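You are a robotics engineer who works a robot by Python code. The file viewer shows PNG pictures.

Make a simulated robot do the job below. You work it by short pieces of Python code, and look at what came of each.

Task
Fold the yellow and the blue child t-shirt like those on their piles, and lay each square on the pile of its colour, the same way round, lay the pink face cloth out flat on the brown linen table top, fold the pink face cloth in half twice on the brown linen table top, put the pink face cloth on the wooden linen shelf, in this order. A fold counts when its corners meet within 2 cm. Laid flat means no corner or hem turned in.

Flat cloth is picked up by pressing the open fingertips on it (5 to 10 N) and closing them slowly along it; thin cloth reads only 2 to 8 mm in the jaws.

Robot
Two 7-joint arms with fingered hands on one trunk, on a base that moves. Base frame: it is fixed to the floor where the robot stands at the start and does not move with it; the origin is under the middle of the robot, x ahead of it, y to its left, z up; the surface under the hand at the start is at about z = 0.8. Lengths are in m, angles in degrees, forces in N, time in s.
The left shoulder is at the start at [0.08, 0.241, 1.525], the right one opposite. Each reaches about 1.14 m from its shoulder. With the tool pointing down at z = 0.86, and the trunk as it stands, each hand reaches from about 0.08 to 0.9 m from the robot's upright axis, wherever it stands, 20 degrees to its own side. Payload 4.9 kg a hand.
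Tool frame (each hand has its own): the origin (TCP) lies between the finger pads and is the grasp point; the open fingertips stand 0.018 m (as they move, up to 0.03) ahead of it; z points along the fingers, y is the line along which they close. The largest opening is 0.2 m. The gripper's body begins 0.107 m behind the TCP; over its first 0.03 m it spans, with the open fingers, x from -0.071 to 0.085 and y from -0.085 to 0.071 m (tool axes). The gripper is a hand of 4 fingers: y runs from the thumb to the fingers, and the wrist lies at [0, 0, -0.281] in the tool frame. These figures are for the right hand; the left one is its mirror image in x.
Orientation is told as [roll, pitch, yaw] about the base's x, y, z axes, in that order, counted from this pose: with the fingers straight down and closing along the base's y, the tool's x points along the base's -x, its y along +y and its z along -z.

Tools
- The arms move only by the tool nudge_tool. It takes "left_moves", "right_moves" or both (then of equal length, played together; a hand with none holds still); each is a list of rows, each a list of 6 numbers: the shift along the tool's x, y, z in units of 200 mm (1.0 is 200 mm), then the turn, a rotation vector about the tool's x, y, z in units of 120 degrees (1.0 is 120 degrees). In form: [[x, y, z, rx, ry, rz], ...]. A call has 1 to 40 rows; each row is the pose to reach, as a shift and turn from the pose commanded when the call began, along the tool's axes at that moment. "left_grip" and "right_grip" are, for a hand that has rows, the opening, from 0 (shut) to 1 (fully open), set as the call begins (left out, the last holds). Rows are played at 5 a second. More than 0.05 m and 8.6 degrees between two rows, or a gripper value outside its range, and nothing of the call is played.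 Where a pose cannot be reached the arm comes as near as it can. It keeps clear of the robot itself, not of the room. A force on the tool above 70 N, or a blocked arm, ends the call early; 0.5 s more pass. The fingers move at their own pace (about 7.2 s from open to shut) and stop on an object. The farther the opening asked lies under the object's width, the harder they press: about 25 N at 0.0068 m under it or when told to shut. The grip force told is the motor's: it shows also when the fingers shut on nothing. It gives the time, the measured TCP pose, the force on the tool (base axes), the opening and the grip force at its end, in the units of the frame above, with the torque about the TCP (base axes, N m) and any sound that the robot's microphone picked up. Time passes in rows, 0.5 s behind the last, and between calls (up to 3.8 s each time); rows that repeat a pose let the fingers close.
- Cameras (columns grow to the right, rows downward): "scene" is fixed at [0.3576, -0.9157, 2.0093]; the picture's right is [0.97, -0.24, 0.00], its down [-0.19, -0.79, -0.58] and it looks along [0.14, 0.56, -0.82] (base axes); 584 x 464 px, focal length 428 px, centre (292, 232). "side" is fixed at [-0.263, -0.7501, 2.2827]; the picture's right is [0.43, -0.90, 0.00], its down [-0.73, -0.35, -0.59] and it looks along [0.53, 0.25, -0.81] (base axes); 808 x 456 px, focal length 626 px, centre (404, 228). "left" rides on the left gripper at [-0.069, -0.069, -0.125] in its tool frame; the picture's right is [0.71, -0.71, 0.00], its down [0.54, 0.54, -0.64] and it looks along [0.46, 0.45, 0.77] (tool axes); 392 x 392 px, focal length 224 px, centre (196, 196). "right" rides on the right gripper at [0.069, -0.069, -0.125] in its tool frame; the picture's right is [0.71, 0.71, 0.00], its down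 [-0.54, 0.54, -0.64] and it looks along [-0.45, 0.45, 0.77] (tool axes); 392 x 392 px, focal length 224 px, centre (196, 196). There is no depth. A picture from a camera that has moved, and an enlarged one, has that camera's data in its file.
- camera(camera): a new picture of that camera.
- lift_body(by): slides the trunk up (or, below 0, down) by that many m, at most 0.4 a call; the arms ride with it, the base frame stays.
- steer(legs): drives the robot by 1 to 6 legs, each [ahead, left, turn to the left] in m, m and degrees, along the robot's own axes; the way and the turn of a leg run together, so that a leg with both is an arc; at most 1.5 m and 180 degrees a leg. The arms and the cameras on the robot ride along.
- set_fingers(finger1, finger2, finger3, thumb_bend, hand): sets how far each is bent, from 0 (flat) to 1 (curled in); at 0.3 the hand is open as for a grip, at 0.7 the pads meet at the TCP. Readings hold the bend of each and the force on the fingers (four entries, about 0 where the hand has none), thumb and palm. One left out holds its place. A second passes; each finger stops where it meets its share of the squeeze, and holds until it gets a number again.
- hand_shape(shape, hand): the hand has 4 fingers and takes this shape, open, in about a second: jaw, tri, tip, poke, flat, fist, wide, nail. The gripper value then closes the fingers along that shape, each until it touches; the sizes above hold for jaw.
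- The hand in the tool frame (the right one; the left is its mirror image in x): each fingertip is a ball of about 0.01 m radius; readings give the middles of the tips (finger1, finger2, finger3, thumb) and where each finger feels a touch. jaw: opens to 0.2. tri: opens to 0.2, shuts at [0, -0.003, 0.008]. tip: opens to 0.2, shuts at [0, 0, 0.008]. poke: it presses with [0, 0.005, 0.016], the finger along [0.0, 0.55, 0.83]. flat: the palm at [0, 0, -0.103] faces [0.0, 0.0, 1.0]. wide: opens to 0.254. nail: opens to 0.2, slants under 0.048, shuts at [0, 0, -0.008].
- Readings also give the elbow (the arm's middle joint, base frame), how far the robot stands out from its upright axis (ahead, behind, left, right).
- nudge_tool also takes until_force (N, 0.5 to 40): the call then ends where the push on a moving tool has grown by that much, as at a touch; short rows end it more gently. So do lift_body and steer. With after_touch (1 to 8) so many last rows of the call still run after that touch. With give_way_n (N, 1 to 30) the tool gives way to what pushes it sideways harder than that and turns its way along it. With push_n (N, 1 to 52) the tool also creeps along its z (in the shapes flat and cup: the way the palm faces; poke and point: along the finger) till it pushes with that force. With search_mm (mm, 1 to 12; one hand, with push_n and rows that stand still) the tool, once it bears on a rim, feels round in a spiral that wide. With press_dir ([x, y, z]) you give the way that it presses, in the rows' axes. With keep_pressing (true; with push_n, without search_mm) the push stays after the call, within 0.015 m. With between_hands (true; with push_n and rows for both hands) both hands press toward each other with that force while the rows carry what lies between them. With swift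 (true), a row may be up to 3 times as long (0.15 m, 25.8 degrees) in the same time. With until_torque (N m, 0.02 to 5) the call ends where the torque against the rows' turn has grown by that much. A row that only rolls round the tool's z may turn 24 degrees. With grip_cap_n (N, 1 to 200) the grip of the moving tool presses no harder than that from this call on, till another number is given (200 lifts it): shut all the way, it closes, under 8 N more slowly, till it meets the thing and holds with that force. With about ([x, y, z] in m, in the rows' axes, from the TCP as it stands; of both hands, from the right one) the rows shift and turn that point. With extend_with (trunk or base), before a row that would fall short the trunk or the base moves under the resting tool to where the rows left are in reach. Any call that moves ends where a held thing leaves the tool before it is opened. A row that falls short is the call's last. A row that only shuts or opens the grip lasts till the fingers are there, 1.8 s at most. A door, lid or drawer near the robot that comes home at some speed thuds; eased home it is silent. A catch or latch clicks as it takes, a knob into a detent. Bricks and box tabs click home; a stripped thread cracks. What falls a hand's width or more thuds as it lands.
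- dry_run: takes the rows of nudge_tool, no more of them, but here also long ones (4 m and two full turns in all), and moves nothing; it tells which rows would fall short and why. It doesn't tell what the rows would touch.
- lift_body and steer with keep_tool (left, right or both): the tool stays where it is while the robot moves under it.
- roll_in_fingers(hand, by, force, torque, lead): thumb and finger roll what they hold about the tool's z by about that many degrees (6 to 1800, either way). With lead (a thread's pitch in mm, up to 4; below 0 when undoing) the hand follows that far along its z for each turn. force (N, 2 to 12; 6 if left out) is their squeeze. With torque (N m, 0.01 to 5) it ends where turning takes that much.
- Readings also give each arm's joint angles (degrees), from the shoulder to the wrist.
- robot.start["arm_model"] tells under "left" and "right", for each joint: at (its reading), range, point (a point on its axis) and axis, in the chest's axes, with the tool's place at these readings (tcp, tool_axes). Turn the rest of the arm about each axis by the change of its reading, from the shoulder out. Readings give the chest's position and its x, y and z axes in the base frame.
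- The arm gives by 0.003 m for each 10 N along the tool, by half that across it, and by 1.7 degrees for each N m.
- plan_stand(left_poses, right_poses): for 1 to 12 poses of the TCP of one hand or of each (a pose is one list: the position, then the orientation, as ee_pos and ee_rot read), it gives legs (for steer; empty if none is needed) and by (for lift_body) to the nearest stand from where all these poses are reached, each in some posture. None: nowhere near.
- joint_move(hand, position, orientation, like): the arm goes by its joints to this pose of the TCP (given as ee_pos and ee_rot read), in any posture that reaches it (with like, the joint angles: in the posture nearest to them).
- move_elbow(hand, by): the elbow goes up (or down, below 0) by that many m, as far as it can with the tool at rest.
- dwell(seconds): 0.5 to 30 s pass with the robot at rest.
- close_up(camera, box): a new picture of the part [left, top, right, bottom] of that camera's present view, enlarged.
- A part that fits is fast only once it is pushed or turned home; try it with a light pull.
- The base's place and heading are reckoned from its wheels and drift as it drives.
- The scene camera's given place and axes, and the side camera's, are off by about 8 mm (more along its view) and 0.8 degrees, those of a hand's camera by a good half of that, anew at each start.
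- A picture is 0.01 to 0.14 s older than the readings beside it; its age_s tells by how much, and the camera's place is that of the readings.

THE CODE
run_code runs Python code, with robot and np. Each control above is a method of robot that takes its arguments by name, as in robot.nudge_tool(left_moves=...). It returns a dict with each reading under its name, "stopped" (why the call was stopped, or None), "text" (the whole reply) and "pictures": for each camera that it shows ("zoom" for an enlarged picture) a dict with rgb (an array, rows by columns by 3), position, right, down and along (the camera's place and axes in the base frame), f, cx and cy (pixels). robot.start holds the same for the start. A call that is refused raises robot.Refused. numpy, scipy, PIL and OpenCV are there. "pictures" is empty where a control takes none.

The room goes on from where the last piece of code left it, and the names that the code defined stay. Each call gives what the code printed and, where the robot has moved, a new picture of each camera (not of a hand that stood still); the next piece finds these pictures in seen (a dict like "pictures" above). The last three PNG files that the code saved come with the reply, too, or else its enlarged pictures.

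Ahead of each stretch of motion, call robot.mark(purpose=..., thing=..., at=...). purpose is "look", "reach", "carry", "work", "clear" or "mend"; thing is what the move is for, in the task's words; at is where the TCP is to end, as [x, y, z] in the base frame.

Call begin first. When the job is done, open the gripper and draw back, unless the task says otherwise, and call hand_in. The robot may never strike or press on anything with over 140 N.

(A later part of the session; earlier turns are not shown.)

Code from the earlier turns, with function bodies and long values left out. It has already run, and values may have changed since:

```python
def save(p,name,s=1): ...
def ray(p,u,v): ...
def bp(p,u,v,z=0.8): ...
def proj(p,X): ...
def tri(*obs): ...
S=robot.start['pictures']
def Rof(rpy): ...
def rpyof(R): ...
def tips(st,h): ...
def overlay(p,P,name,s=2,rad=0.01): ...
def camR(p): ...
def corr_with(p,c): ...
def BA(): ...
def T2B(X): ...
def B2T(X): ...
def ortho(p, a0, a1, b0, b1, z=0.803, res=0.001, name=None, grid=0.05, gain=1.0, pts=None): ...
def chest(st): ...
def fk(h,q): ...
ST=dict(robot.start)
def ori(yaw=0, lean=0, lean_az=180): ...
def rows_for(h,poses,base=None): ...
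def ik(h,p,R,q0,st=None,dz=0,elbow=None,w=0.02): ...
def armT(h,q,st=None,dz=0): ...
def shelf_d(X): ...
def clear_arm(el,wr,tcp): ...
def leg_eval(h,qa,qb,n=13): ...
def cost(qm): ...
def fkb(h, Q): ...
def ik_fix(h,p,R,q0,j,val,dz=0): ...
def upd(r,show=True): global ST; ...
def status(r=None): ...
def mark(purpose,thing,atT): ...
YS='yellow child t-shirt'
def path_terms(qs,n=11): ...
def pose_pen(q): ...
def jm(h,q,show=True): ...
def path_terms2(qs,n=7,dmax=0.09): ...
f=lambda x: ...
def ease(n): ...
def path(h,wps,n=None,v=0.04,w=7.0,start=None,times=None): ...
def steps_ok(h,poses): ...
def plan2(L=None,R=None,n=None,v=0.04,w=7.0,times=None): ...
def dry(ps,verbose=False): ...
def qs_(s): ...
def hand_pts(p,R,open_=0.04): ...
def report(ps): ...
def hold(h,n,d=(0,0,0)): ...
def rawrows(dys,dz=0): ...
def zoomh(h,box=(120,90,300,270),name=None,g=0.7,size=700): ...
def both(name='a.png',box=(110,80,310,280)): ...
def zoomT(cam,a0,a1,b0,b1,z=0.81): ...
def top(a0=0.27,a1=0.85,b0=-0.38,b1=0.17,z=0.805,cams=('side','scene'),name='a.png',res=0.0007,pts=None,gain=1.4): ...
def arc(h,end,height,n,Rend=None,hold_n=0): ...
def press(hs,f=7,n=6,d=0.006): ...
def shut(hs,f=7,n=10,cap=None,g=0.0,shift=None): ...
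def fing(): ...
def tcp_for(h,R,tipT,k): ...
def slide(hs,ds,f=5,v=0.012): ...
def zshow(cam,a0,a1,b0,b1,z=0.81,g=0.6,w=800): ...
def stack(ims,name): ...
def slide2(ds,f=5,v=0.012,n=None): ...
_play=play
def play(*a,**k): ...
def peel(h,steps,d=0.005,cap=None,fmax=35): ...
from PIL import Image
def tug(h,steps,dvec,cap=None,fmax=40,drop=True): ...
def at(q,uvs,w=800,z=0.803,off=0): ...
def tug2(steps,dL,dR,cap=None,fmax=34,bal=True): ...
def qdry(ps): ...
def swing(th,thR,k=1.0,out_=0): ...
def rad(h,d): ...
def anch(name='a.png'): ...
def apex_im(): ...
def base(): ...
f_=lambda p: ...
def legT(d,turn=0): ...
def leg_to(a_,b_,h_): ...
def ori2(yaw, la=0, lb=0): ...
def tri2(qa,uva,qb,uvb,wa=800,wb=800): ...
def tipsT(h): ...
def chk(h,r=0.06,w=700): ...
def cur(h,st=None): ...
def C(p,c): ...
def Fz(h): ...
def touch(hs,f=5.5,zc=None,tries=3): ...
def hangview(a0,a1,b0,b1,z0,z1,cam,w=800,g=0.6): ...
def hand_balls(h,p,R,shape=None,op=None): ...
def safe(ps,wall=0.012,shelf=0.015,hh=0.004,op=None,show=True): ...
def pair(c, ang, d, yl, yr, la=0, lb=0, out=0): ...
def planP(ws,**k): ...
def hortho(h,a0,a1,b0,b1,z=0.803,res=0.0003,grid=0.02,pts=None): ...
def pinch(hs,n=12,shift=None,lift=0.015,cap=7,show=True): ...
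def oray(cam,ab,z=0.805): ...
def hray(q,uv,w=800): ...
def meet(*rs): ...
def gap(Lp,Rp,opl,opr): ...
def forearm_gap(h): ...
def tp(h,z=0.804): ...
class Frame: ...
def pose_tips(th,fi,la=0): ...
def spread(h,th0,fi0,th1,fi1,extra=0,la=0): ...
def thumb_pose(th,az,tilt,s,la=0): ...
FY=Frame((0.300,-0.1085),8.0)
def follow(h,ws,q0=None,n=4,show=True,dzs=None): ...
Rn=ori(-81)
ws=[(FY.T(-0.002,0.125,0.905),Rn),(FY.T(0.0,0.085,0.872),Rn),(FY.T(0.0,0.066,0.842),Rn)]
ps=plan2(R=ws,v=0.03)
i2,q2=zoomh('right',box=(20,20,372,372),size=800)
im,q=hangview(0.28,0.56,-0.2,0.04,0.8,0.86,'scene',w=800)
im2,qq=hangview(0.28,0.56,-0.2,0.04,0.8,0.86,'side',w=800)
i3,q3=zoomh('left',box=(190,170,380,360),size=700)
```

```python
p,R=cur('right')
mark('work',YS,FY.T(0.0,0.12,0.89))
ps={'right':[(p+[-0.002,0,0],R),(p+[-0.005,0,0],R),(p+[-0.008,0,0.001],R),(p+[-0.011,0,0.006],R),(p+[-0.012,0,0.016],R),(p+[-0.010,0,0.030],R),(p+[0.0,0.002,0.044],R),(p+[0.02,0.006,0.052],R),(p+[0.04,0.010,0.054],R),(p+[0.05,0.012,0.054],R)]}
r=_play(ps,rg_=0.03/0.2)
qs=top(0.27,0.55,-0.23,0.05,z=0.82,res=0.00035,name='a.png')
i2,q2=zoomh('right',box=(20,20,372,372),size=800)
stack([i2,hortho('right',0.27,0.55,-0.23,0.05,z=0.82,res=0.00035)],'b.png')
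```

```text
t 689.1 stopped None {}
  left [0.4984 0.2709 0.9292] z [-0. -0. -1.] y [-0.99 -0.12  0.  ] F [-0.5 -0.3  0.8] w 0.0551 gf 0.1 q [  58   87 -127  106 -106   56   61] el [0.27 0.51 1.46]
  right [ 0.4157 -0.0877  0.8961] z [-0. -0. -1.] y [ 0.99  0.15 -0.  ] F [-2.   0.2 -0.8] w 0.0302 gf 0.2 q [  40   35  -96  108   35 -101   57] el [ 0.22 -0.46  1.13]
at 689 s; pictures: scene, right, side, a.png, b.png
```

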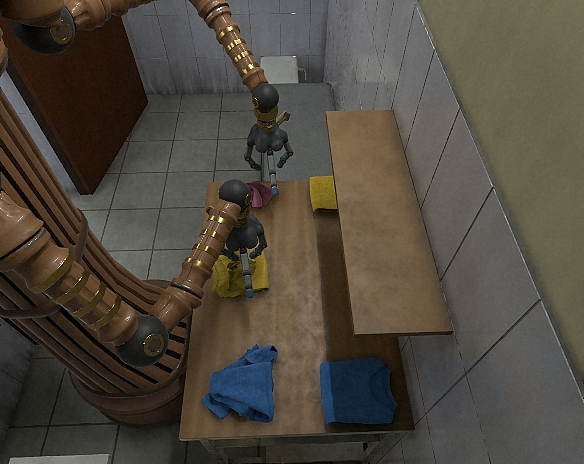

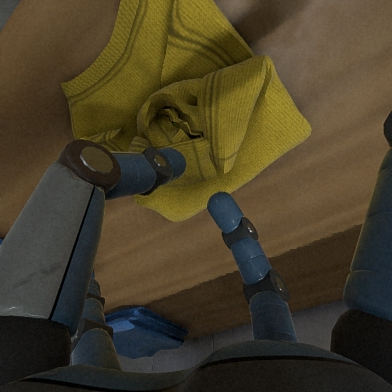

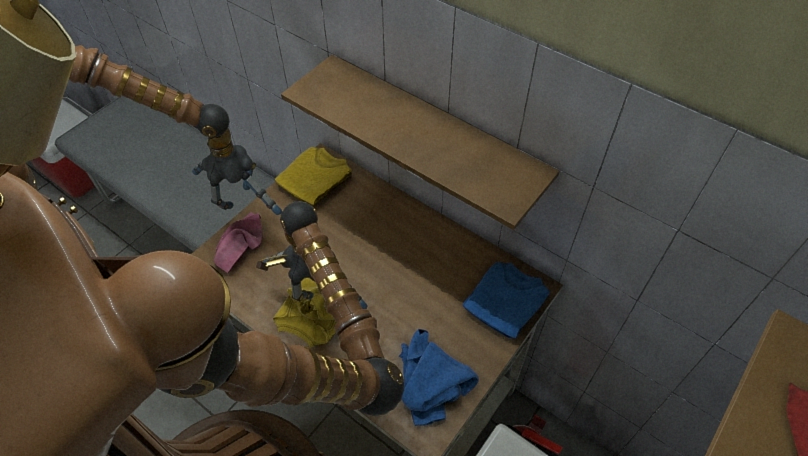

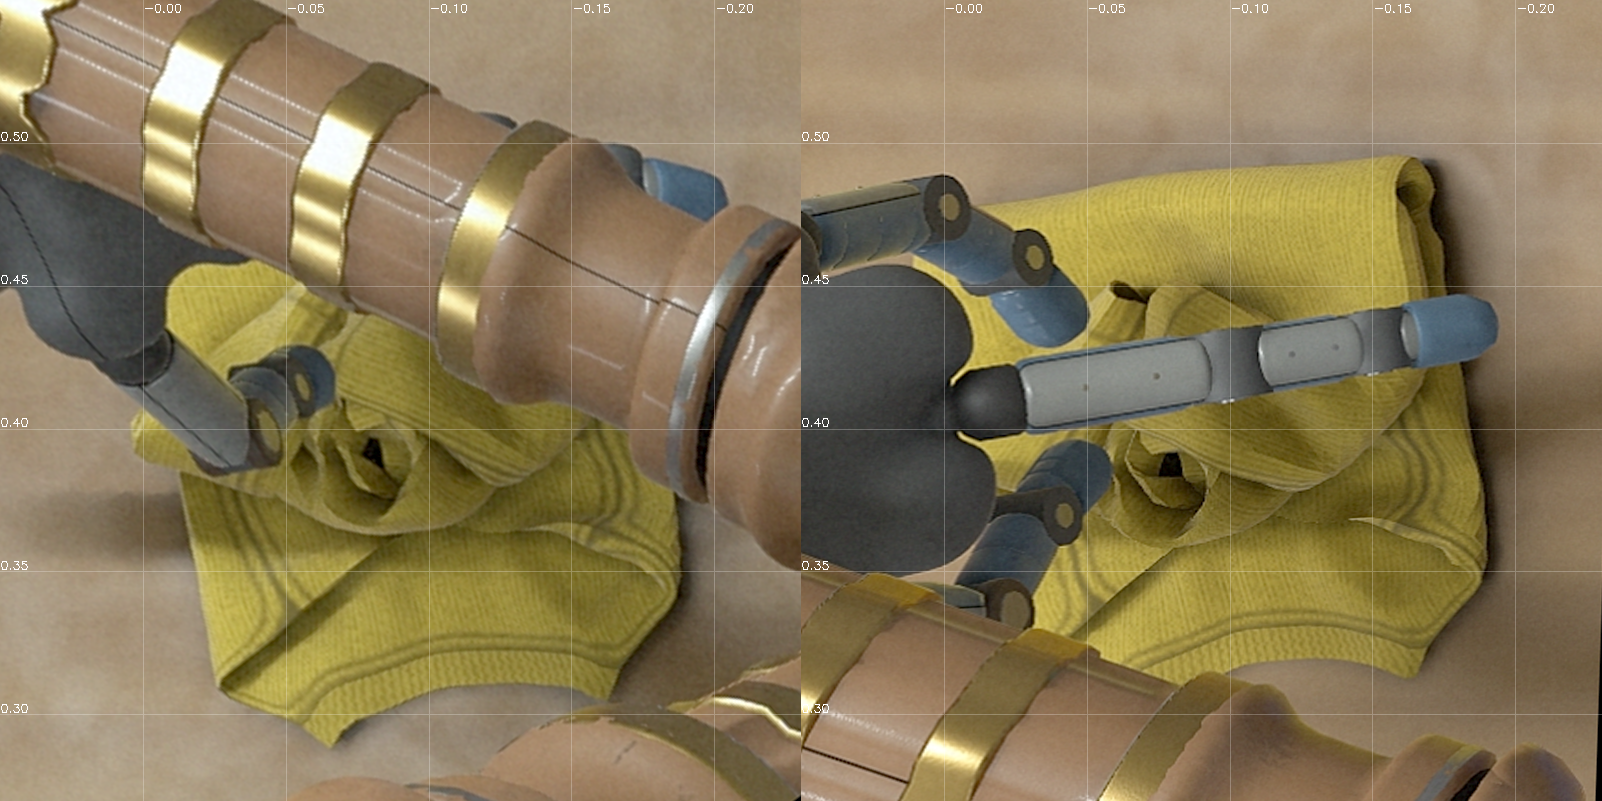

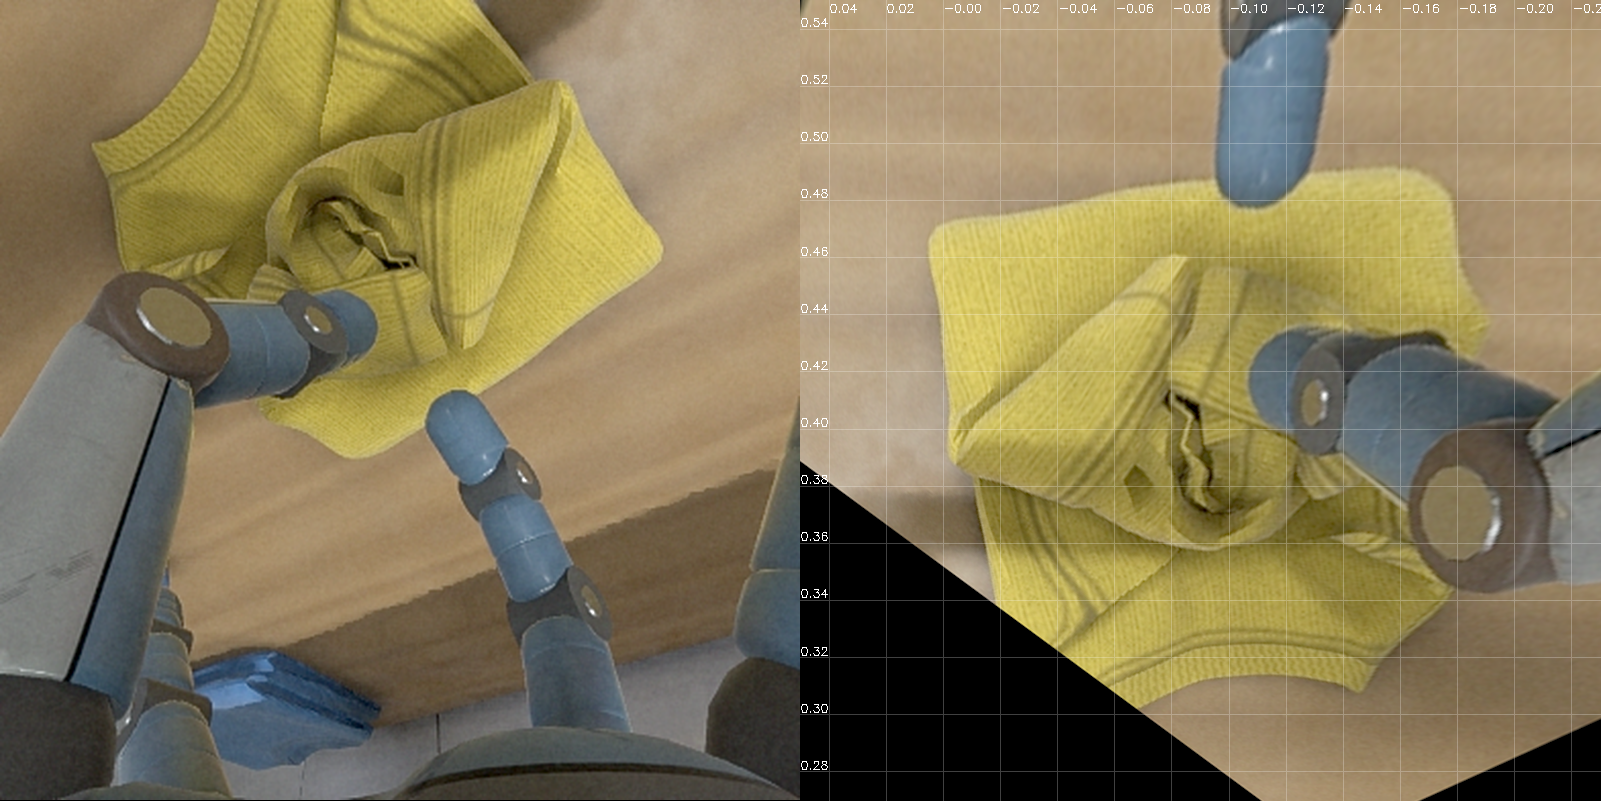

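```python
def campos(c):
    q=C(S[c],c) if c in('scene','side') else C(robot.camera(camera=c)['pictures'][c],c)
    return B2T(q['position'])
def X2(z,**pts):
    A=np.zeros((3,3)); bb=np.zeros(3); L=[]
    for c,(a_,b_) in pts.items():
        o=campos(c); d=np.array([a_,b_,z])-o; d/=np.linalg.norm(d); M=np.eye(3)-np.outer(d,d); A+=M; bb+=M@o; L.append((o,M))
    X=np.linalg.solve(A,bb); return X.round(4),round(max(np.linalg.norm(M@(X-o)) for o,M in L),4)
print('left corner',X2(0.82,scene=(0.450,-0.062),right=(0.460,-0.083)))
print('right corner',X2(0.82,scene=(0.449,-0.074),right=(0.456,-0.092)))
print('left bend',X2(0.82,side=(0.397,0.003),right=(0.395,-0.002)))
print('fold R',X2(0.82,scene=(0.495,-0.160),right=(0.490,-0.165)))
```

```text
left corner (array([ 0.4498, -0.0765,  0.8398]), np.float64(0.0023))
right corner (array([ 0.4485, -0.0859,  0.8361]), np.float64(0.0023))
left bend (array([ 0.392 , -0.0038,  0.8326]), np.float64(0.0007))
fold R (array([ 0.4924, -0.163 ,  0.8213]), np.float64(0.0033))
at 689 s; pictures: none, as the robot has not moved
```

```python
fi=np.array([0.474,-0.076,0.8155]); th=np.array([0.433,-0.063,0.8215])
p1,R1=pose_tips(th,fi)
th1=np.array([0.305,-0.028,0.8185])
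mark('work',YS,pose_tips(th1,fi)[0])
ps=plan2(R=[(p1+[0,0,0.04],R1),(p1,R1)],v=0.022)
safe(ps); play(ps,lg=None,rg_=(np.linalg.norm(fi-th)-0.02)/0.2)
print(tipsT('right').round(4)); fing()
i2,q2=zoomh('right',box=(60,40,340,320),size=800)
im,q=hangview(0.28,0.56,-0.2,0.04,0.8,0.86,'scene',w=800)
stack([i2,im],'a.png')
```

```text
right 7 rows; wall gap 0.318 shelf gap 0.144 zmin 0.805
hand-hand gap 0.054
t 690.9 stopped None {}
  left [0.4984 0.2709 0.9294] z [-0. -0. -1.] y [-0.99 -0.12  0.  ] F [-0.5 -0.1  0.5] w 0.0551 gf 0.0 q [  58   87 -127  106 -105   56   61] el [0.27 0.51 1.46]
  right [ 0.455  -0.0691  0.8275] z [-0.13  0.05 -0.99] y [ 0.95 -0.3  -0.14] F [0.3 0.3 6.8] w 0.0238 gf 0.1 q [ 30  30 -82  89  37 -96  71] el [ 0.22 -0.41  1.12]
[[ 0.4986  0.064   0.8357]
 [ 0.4738 -0.0745  0.8169]
 [ 0.4129 -0.2088  0.8397]
 [ 0.4333 -0.0626  0.8218]]
  left ff [0.0, 0.1, 0.0, 0.0, 0.1, 0.1] tips [[-145, 1, -13], [0, 37, 8], [143, 1, -10], [0, -37, 8]]
  right ff [0.0, 0.0, 0.1, 0.0, 0.1, 0.0] tips [[140, 0, -8], [0, 21, 8], [-146, 0, -13], [0, -22, 9]]
at 691 s; pictures: scene, right, side, a.png
```

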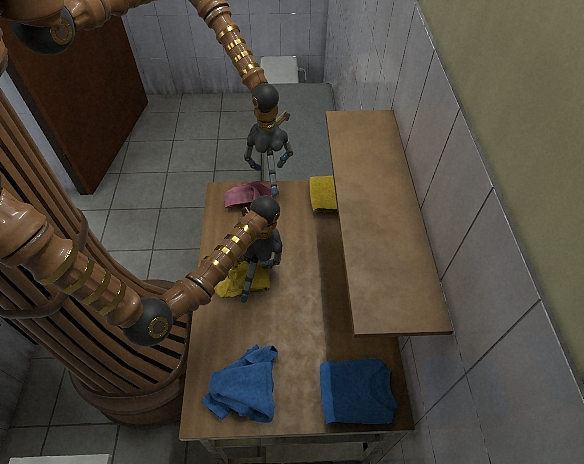

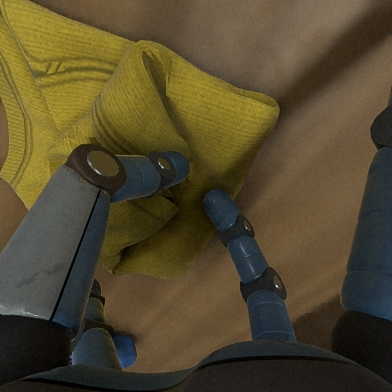

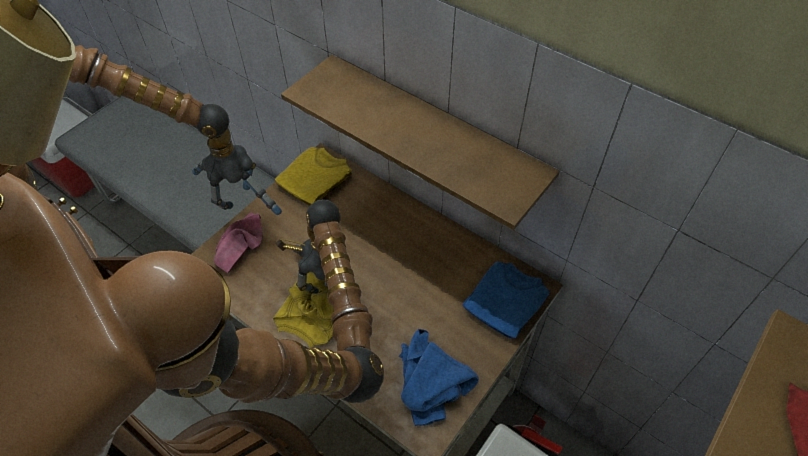

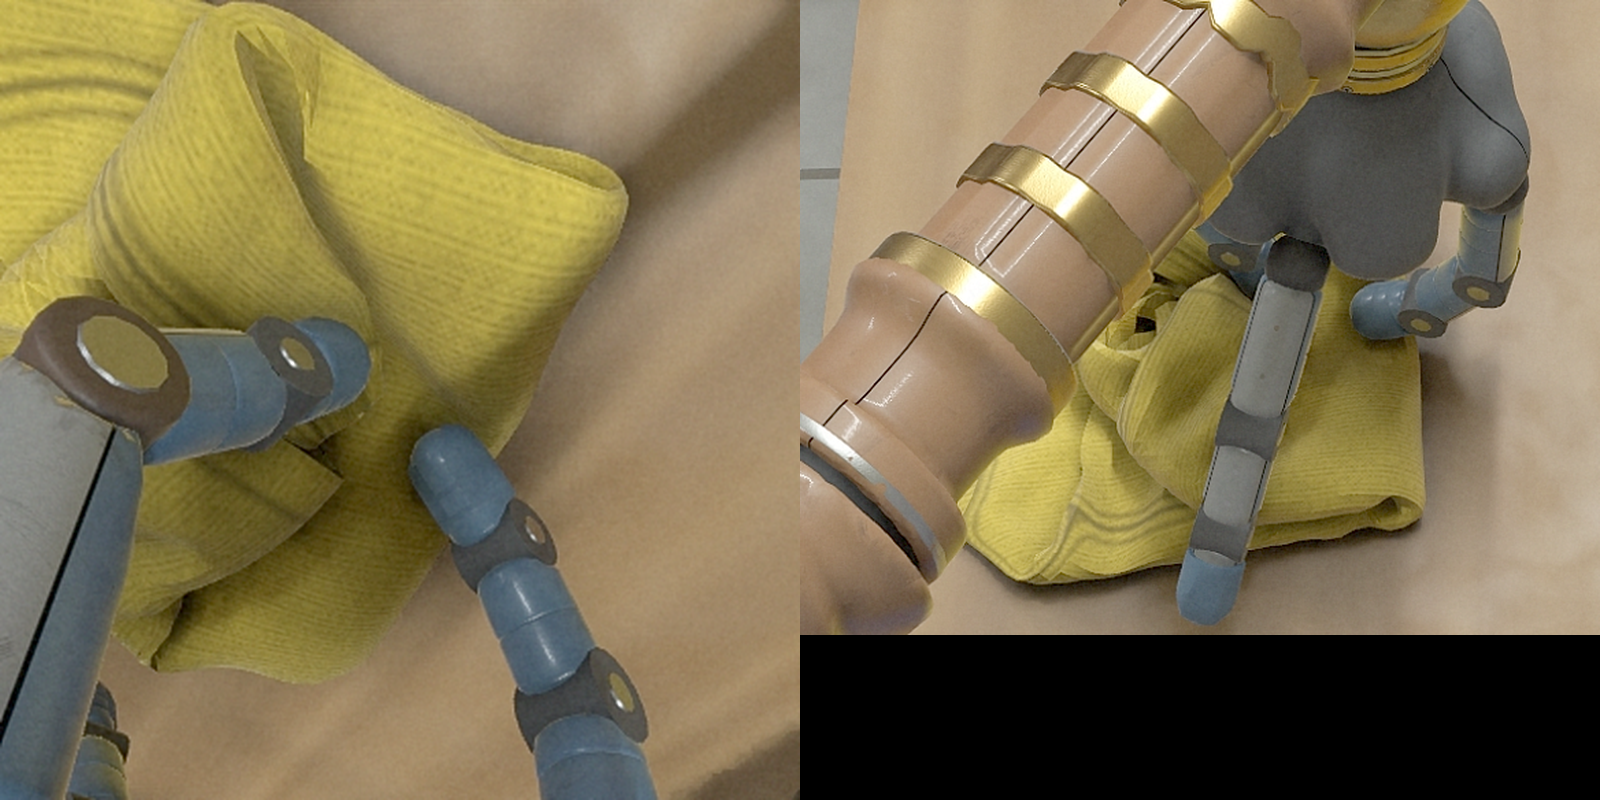

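```python
fi=np.array([0.474,-0.075,0.8178]); th0=np.array([0.433,-0.063,0.8255]); thm=np.array([0.365,-0.040,0.8255])
poses,g=spread('right',th0,fi,thm,fi)
ps={'right':poses}
safe(ps); play(ps,rg_=g)
print(tipsT('right').round(4))
i2,q2=zoomh('right',box=(40,10,340,310),size=800)
im,q=hangview(0.28,0.56,-0.2,0.04,0.8,0.86,'side',w=800)
stack([i2,im],'a.png')
```

```text
right 13 rows; wall gap 0.318 shelf gap 0.151 zmin 0.808
hand-hand gap 0.075
t 693.9 stopped None {}
  left [0.4984 0.2709 0.9291] z [-0. -0. -1.] y [-0.99 -0.12  0.  ] F [-0.5 -0.3 -0.3] w 0.0551 gf 0.0 q [  58   87 -127  106 -105   56   61] el [0.27 0.51 1.46]
  right [ 0.4206 -0.0576  0.8285] z [-0.06  0.02 -1.  ] y [ 0.95 -0.3  -0.07] F [-0.1  1.1  1.9] w 0.0806 gf 0.5 q [ 34  27 -88  96  30 -97  76] el [ 0.19 -0.41  1.1 ]
[[ 0.4651  0.0787  0.8393]
 [ 0.4674 -0.0729  0.8172]
 [ 0.3791 -0.1898  0.8351]
 [ 0.3741 -0.0429  0.8239]]
at 694 s; pictures: scene, right, side, a.png
```

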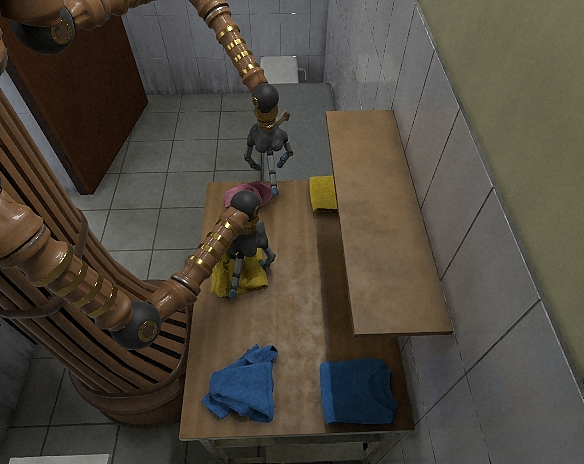

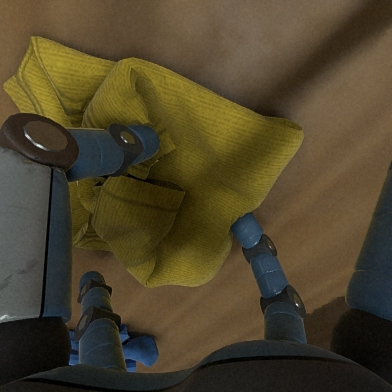

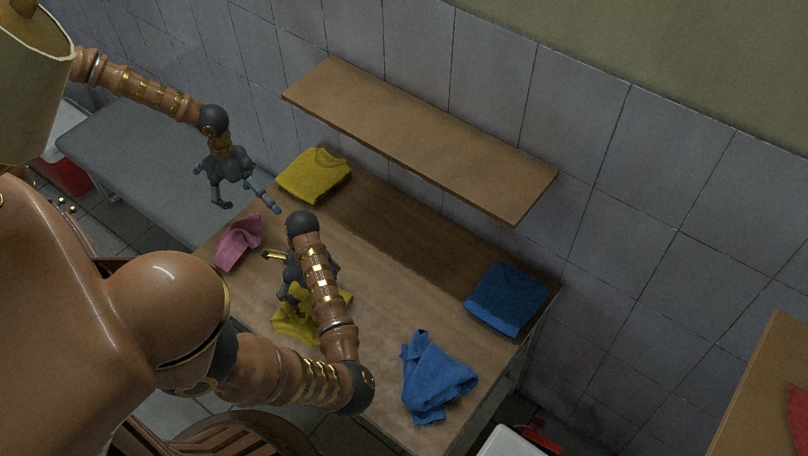

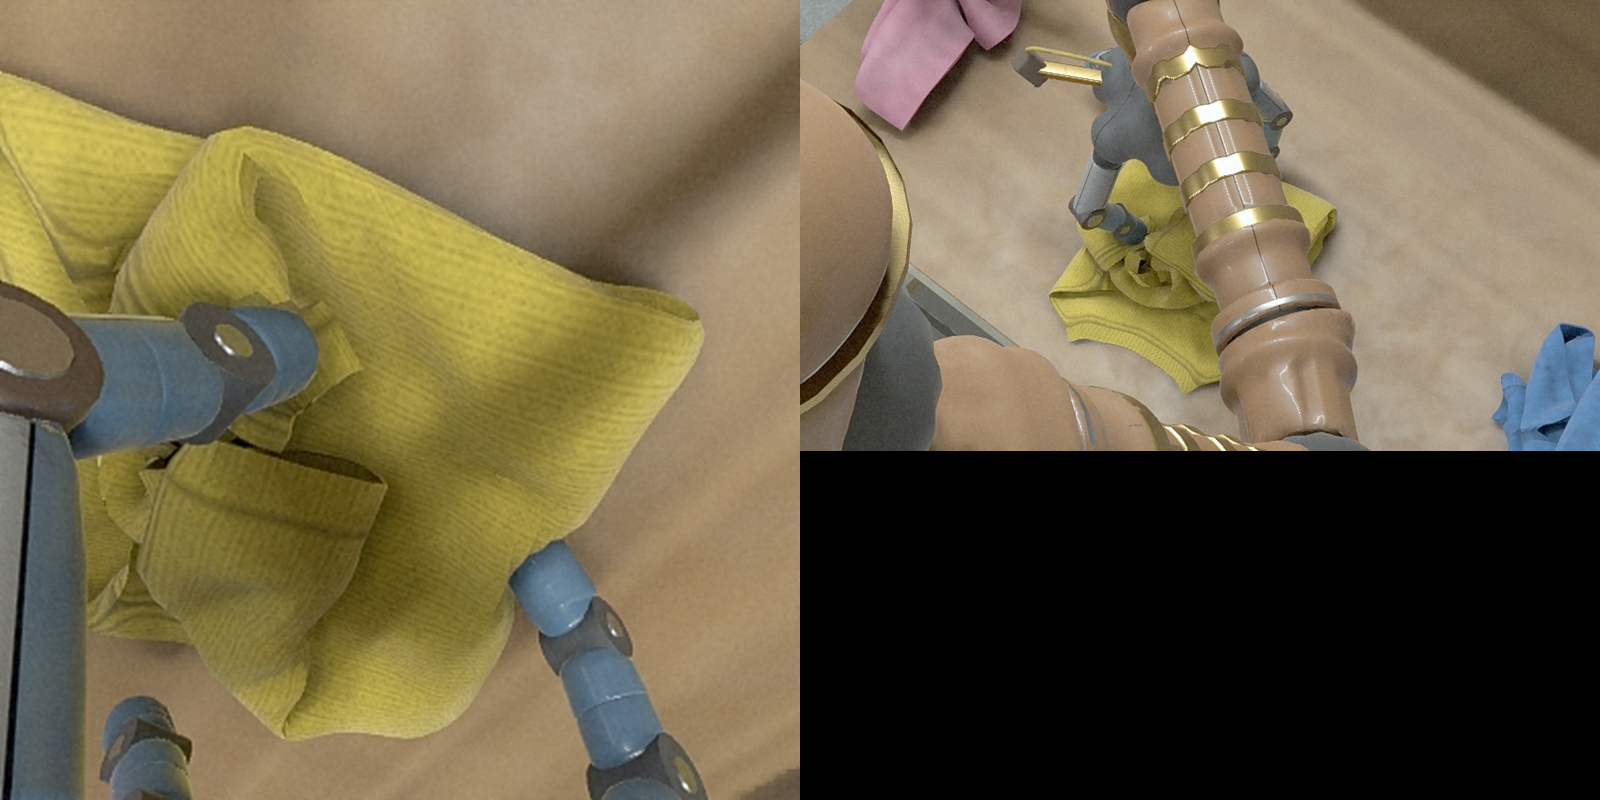

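```python
qs=top(0.25,0.55,-0.23,0.07,z=0.81,res=0.000375,name='a.png')
Image.fromarray(hortho('right',0.25,0.55,-0.23,0.07,z=0.815,res=0.000375,pts=tp('right',0.815))).save('b.png')
r=upd(robot.dwell(seconds=0.5)) if False else None
print(ST['right_finger forces'],ST.get('right_touch'))
```

```text
[0.1, 0.0, 0.1, 0.0, 0.0, 0.0] [None, None, None, [0.0002, -0.0375, 0.0191]]
at 694 s; pictures: a.png, b.png
```

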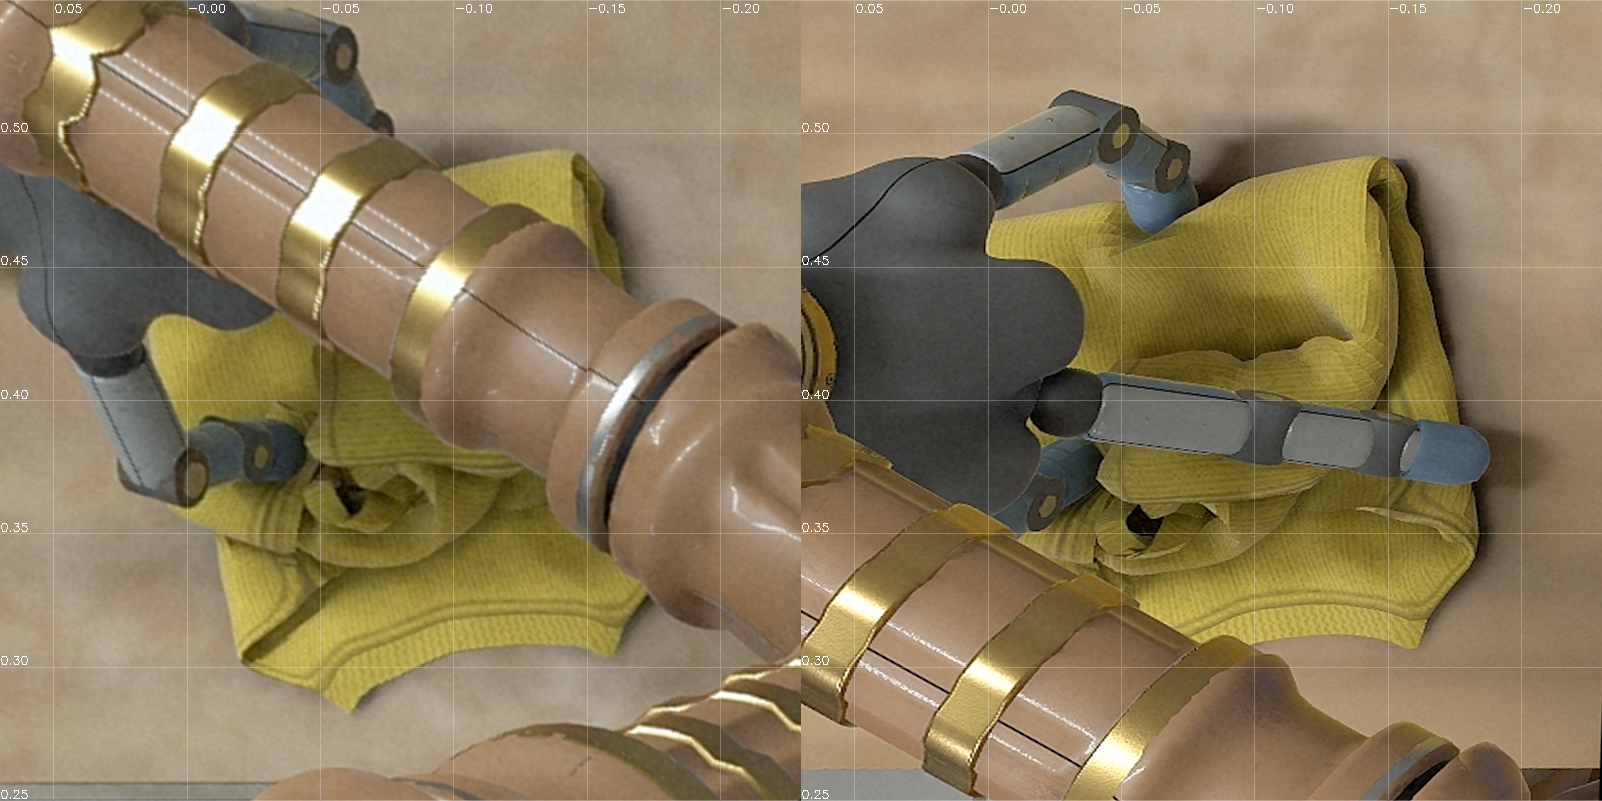

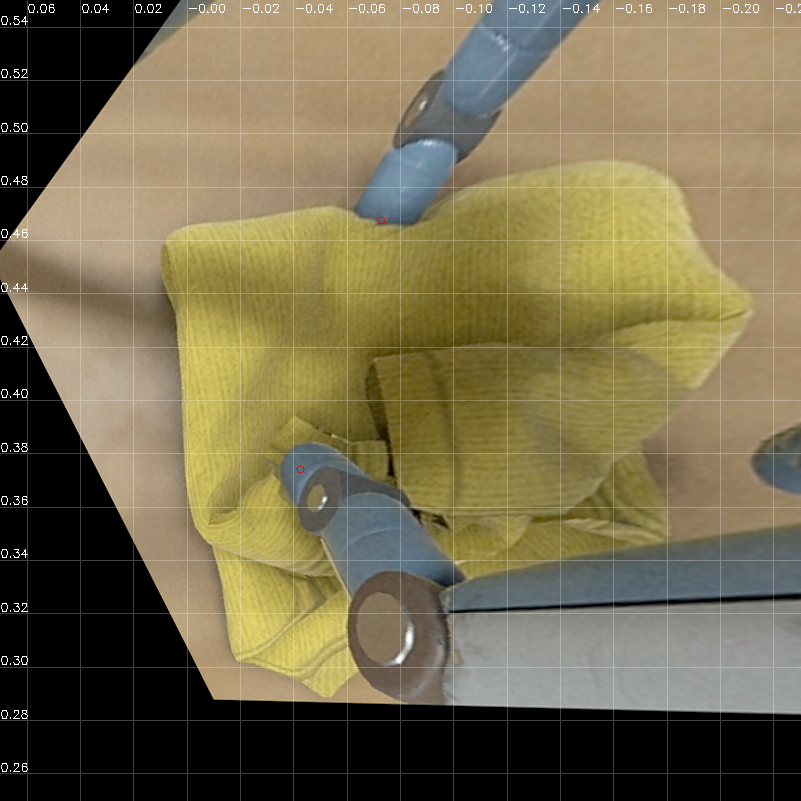

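```python
p,R=cur('right')
ps=plan2(R=[(p+[0.002,0,0.03],R),(np.array([0.405,-0.07,0.895]),ori(-98))],v=0.025)
safe(ps); play(ps,rg_=0.09/0.2)
qs=top(0.25,0.55,-0.23,0.07,z=0.82,res=0.000375,name='a.png')
i2,q2=zoomh('right',box=(40,20,340,320),size=800)
stack([i2,hortho('right',0.25,0.55,-0.23,0.07,z=0.82,res=0.000375)],'b.png')
```

```text
right 4 rows; wall gap 0.354 shelf gap 0.196 zmin 0.822
hand-hand gap 0.064
t 695.3 stopped None {}
  left [0.4985 0.2711 0.929 ] z [-0. -0. -1.] y [-0.99 -0.12  0.  ] F [-0.2  0.5 -0.7] w 0.0551 gf 0.1 q [  58   87 -127  106 -105   56   61] el [0.27 0.51 1.46]
  right [ 0.4047 -0.0697  0.8949] z [-0.01 -0.   -1.  ] y [ 0.99 -0.14 -0.01] F [-2.2  1.8  0.6] w 0.091 gf 0.2 q [  38   30  -93  108   31 -104   72] el [ 0.2  -0.43  1.11]
at 695 s; pictures: scene, right, side, a.png, b.png
```

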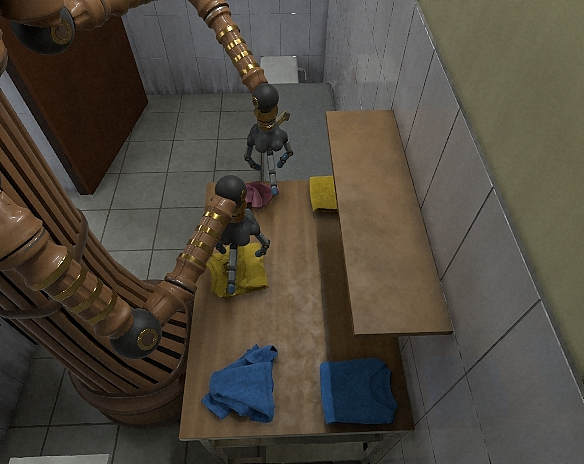

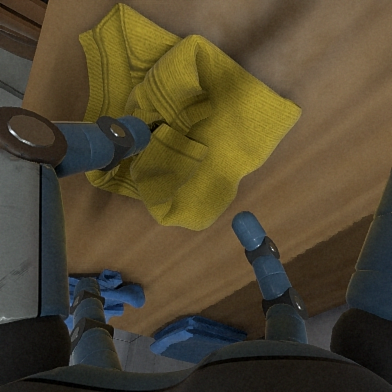

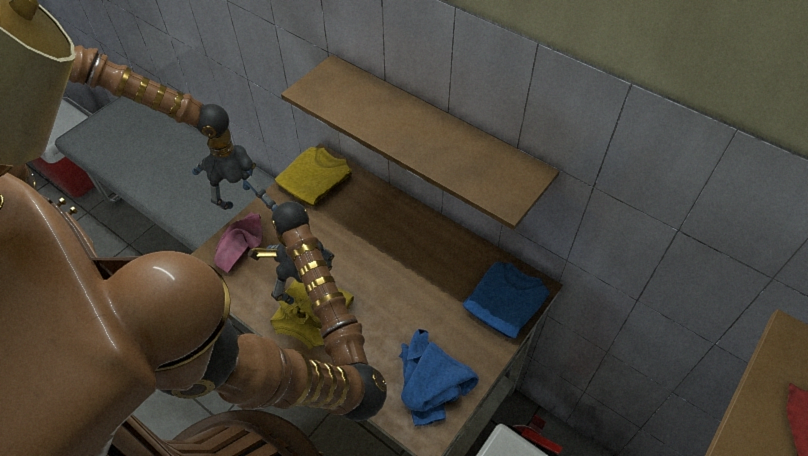

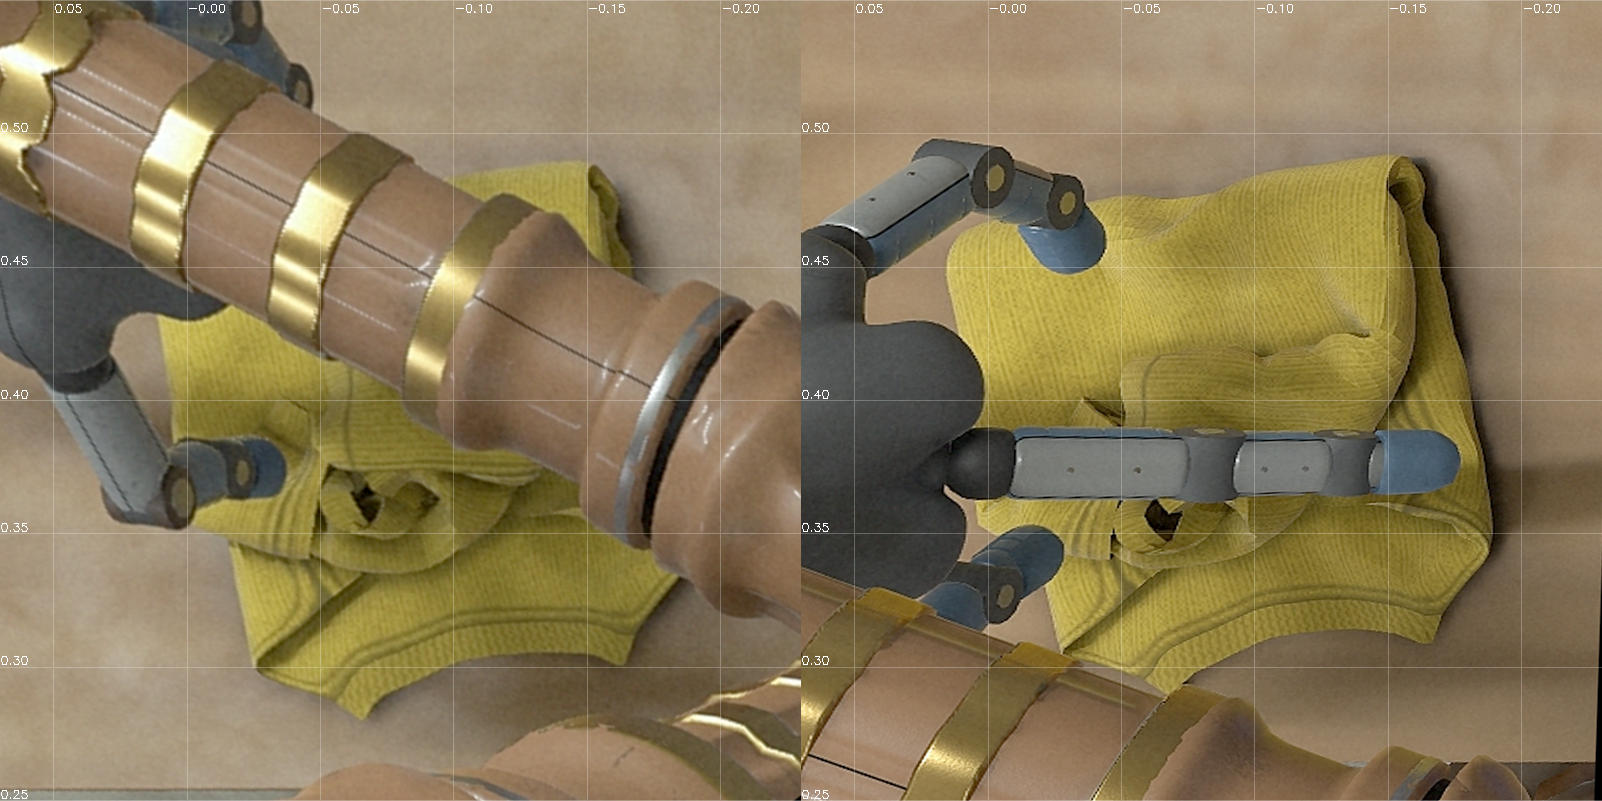

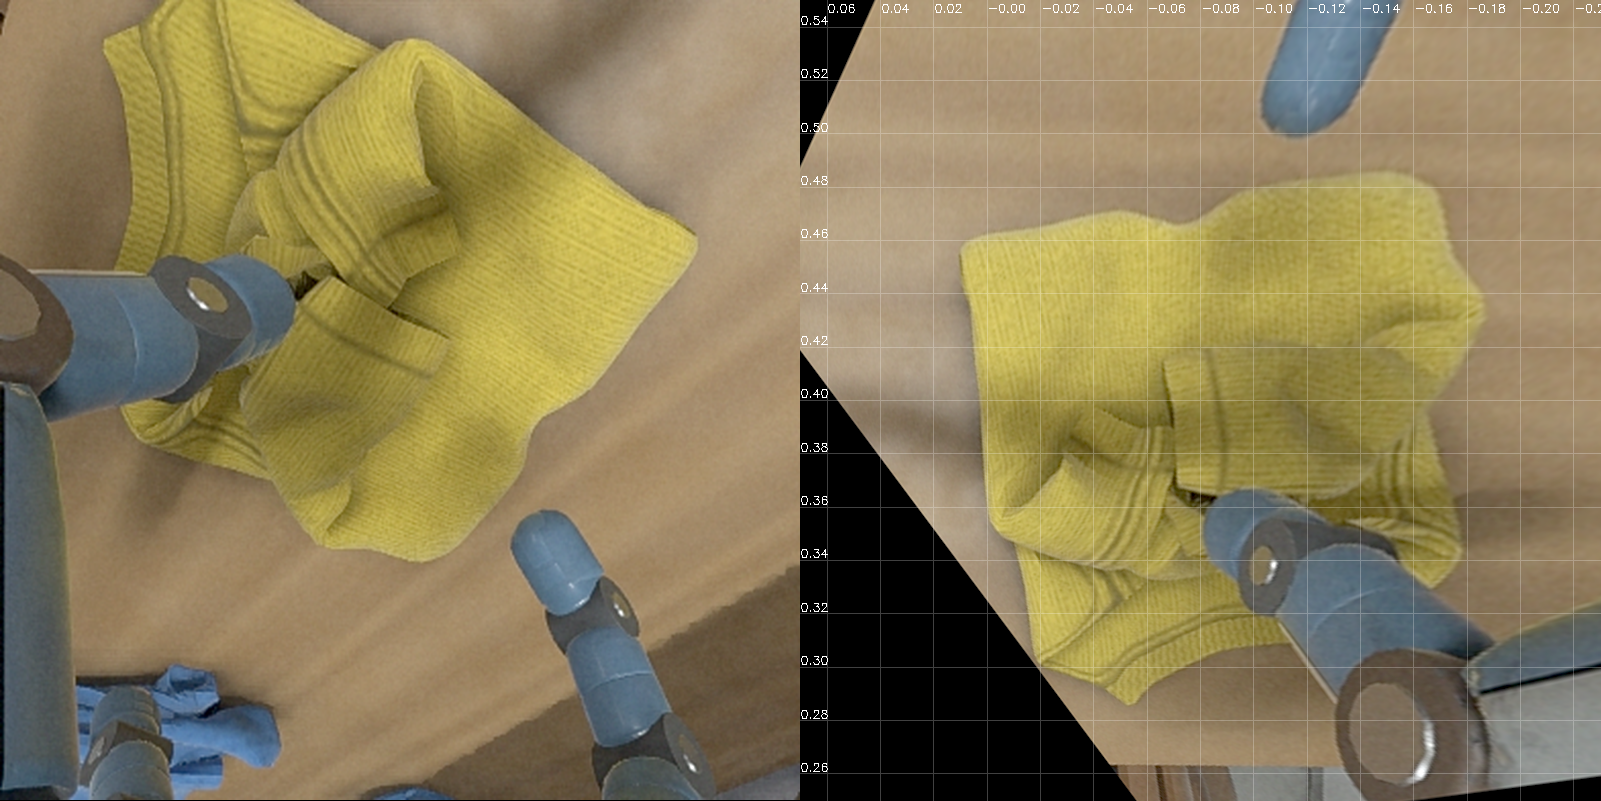

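```python
print(X2(0.82,scene=(0.412,-0.050),right=(0.414,-0.066)),X2(0.82,scene=(0.401,-0.037),right=(0.397,-0.040)))
def f2_pose(fi,az,tilt,s,la=0):
    # finger2 tip at fi; thumb s away, toward azimuth az+180, raised by tilt
    u=np.array([np.cos(np.radians(az))*np.cos(np.radians(tilt)),np.sin(np.radians(az))*np.cos(np.radians(tilt)),-np.sin(np.radians(tilt))])
    fi=np.array(fi,float); return pose_tips(fi-u*s,fi,la)
s=0.111
W=[f2_pose((0.436,-0.052,0.862),30,15,s),f2_pose((0.434,-0.054,0.828),30,15,s),f2_pose((0.404,-0.080,0.829),30,15,s)]
mark('work',YS,f2_pose((0.33,-0.168,0.838),30,15,s)[0])
ps=plan2(R=W,v=0.02); safe(ps); play(ps)
print(tipsT('right').round(4))
i2,q2=zoomh('right',box=(100,80,340,320),size=800)
im,q=hangview(0.28,0.52,-0.2,0.04,0.8,0.86,'scene',w=800)
stack([i2,im],'a.png')
```

```text
(array([ 0.4114, -0.0601,  0.8337]), np.float64(0.0023)) (array([ 0.399 , -0.0389,  0.8211]), np.float64(0.0024))
right 12 rows; wall gap 0.369 shelf gap 0.178 zmin 0.818
hand-hand gap 0.095
t 698.3 stopped None {}
  left [0.4984 0.271  0.929 ] z [-0. -0. -1.] y [-0.99 -0.12  0.  ] F [-0.6  0.9 -0.4] w 0.0551 gf 0.1 q [  58   87 -127  106 -105   56   61] el [0.27 0.51 1.46]
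  right [ 0.3597 -0.1062  0.8513] z [-0.22 -0.13 -0.97] y [ 0.84  0.48 -0.26] F [0.5 3.4 0.2] w 0.091 gf 0.0 q [  34   43 -104  100   51  -99   44] el [ 0.27 -0.46  1.17]
[[ 0.2899  0.0219  0.8633]
 [ 0.4029 -0.0807  0.8295]
 [ 0.4354 -0.2306  0.864 ]
 [ 0.312  -0.1339  0.8577]]
at 698 s; pictures: scene, right, side, a.png
```

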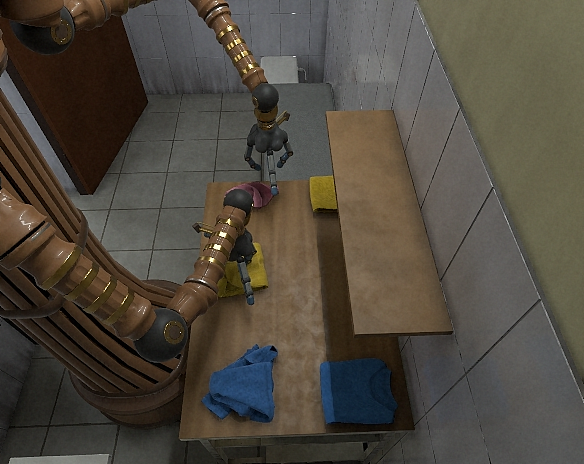

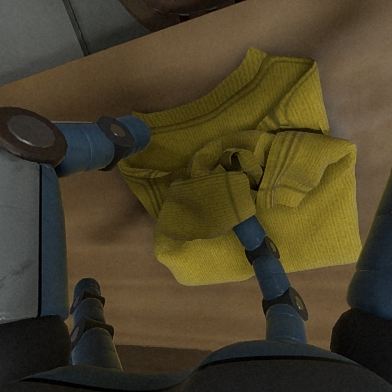

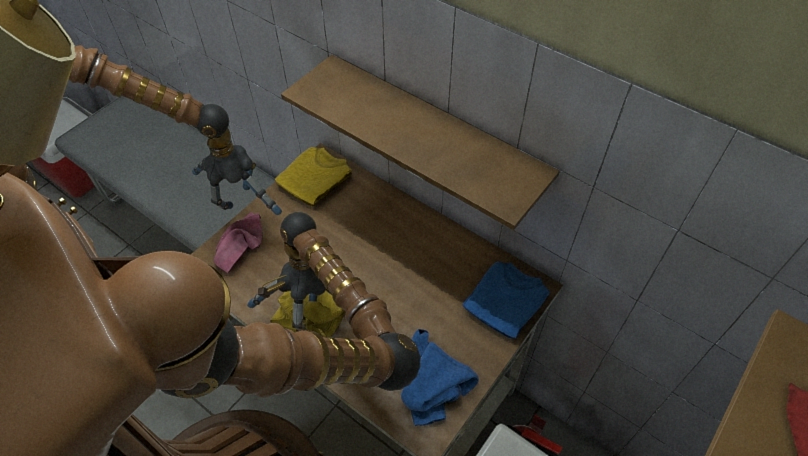

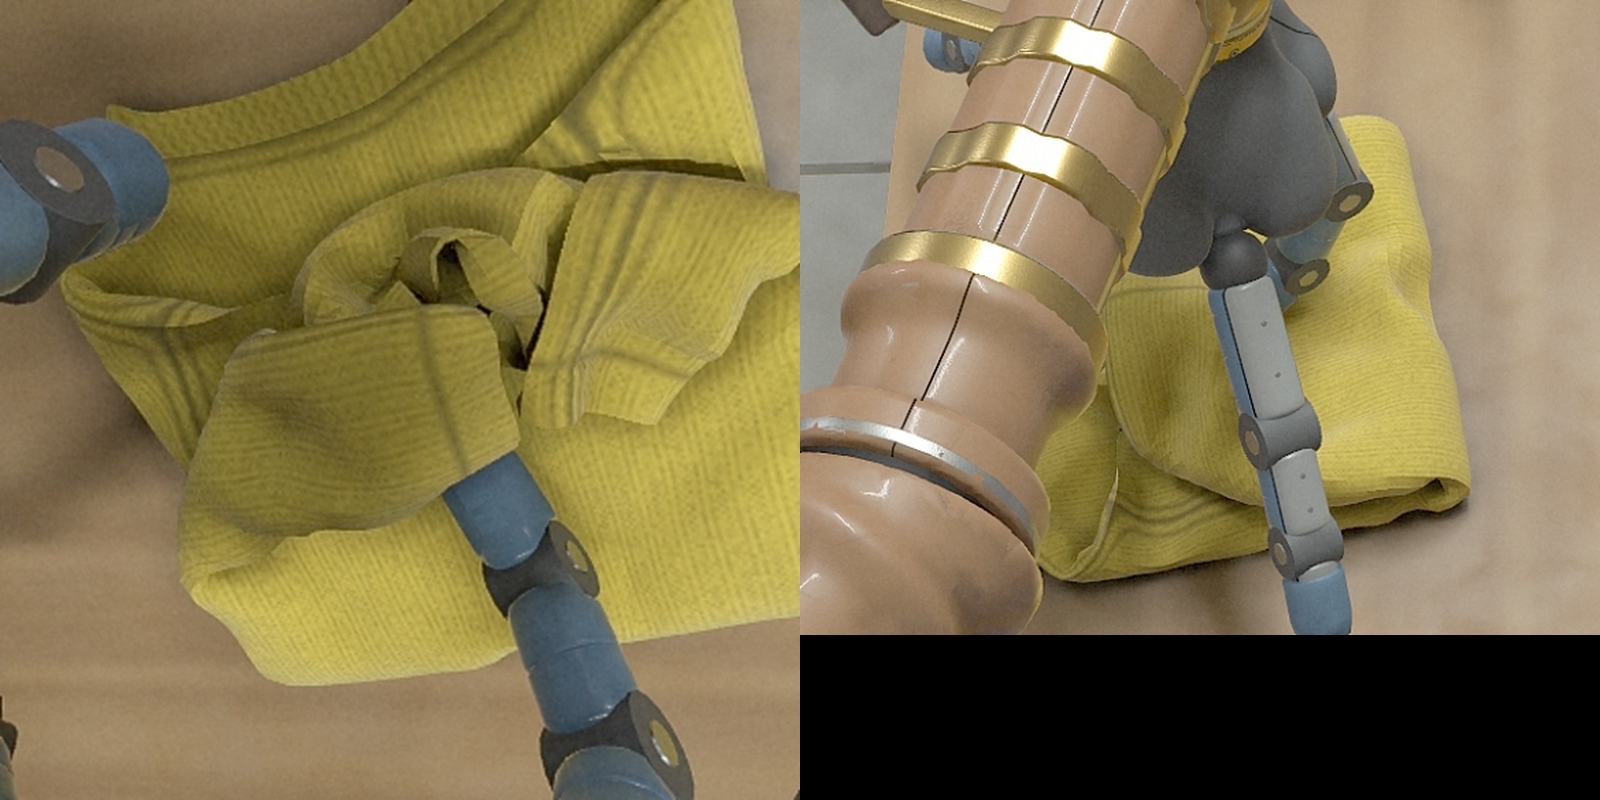

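```python
W=[f2_pose((0.385,-0.100,0.842),30,15,s),f2_pose((0.365,-0.125,0.856),30,15,s),f2_pose((0.345,-0.148,0.852),28,13,s),f2_pose((0.328,-0.165,0.840),26,10,s)]
ps=plan2(R=W,v=0.016); safe(ps); play(ps)
print(tipsT('right').round(4))
i2,q2=zoomh('right',box=(100,80,392,340),size=800)
im,q=hangview(0.28,0.52,-0.2,0.04,0.8,0.86,'scene',w=800)
im2,q=hangview(0.28,0.52,-0.2,0.04,0.8,0.86,'side',w=800)
stack([i2,im],'a.png')
```

```text
right 10 rows; wall gap 0.411 shelf gap 0.220 zmin 0.823
hand-hand gap 0.175
t 700.8 stopped None {}
  left [0.4985 0.2709 0.9291] z [-0. -0. -1.] y [-0.99 -0.12  0.  ] F [-0.5  0.9 -0.8] w 0.0551 gf 0.0 q [  58   87 -127  106 -105   55   61] el [0.27 0.51 1.46]
  right [ 0.2797 -0.1881  0.858 ] z [-0.16 -0.08 -0.98] y [ 0.88  0.43 -0.18] F [-0.9 -0.4 -0.5] w 0.091 gf 0.0 q [  54   48 -124  119   46  -93   53] el [ 0.22 -0.57  1.19]
[[ 0.218  -0.0559  0.8706]
 [ 0.3259 -0.1649  0.8404]
 [ 0.3456 -0.3179  0.8707]
 [ 0.2298 -0.2125  0.8599]]
at 701 s; pictures: scene, right, side, a.png
```

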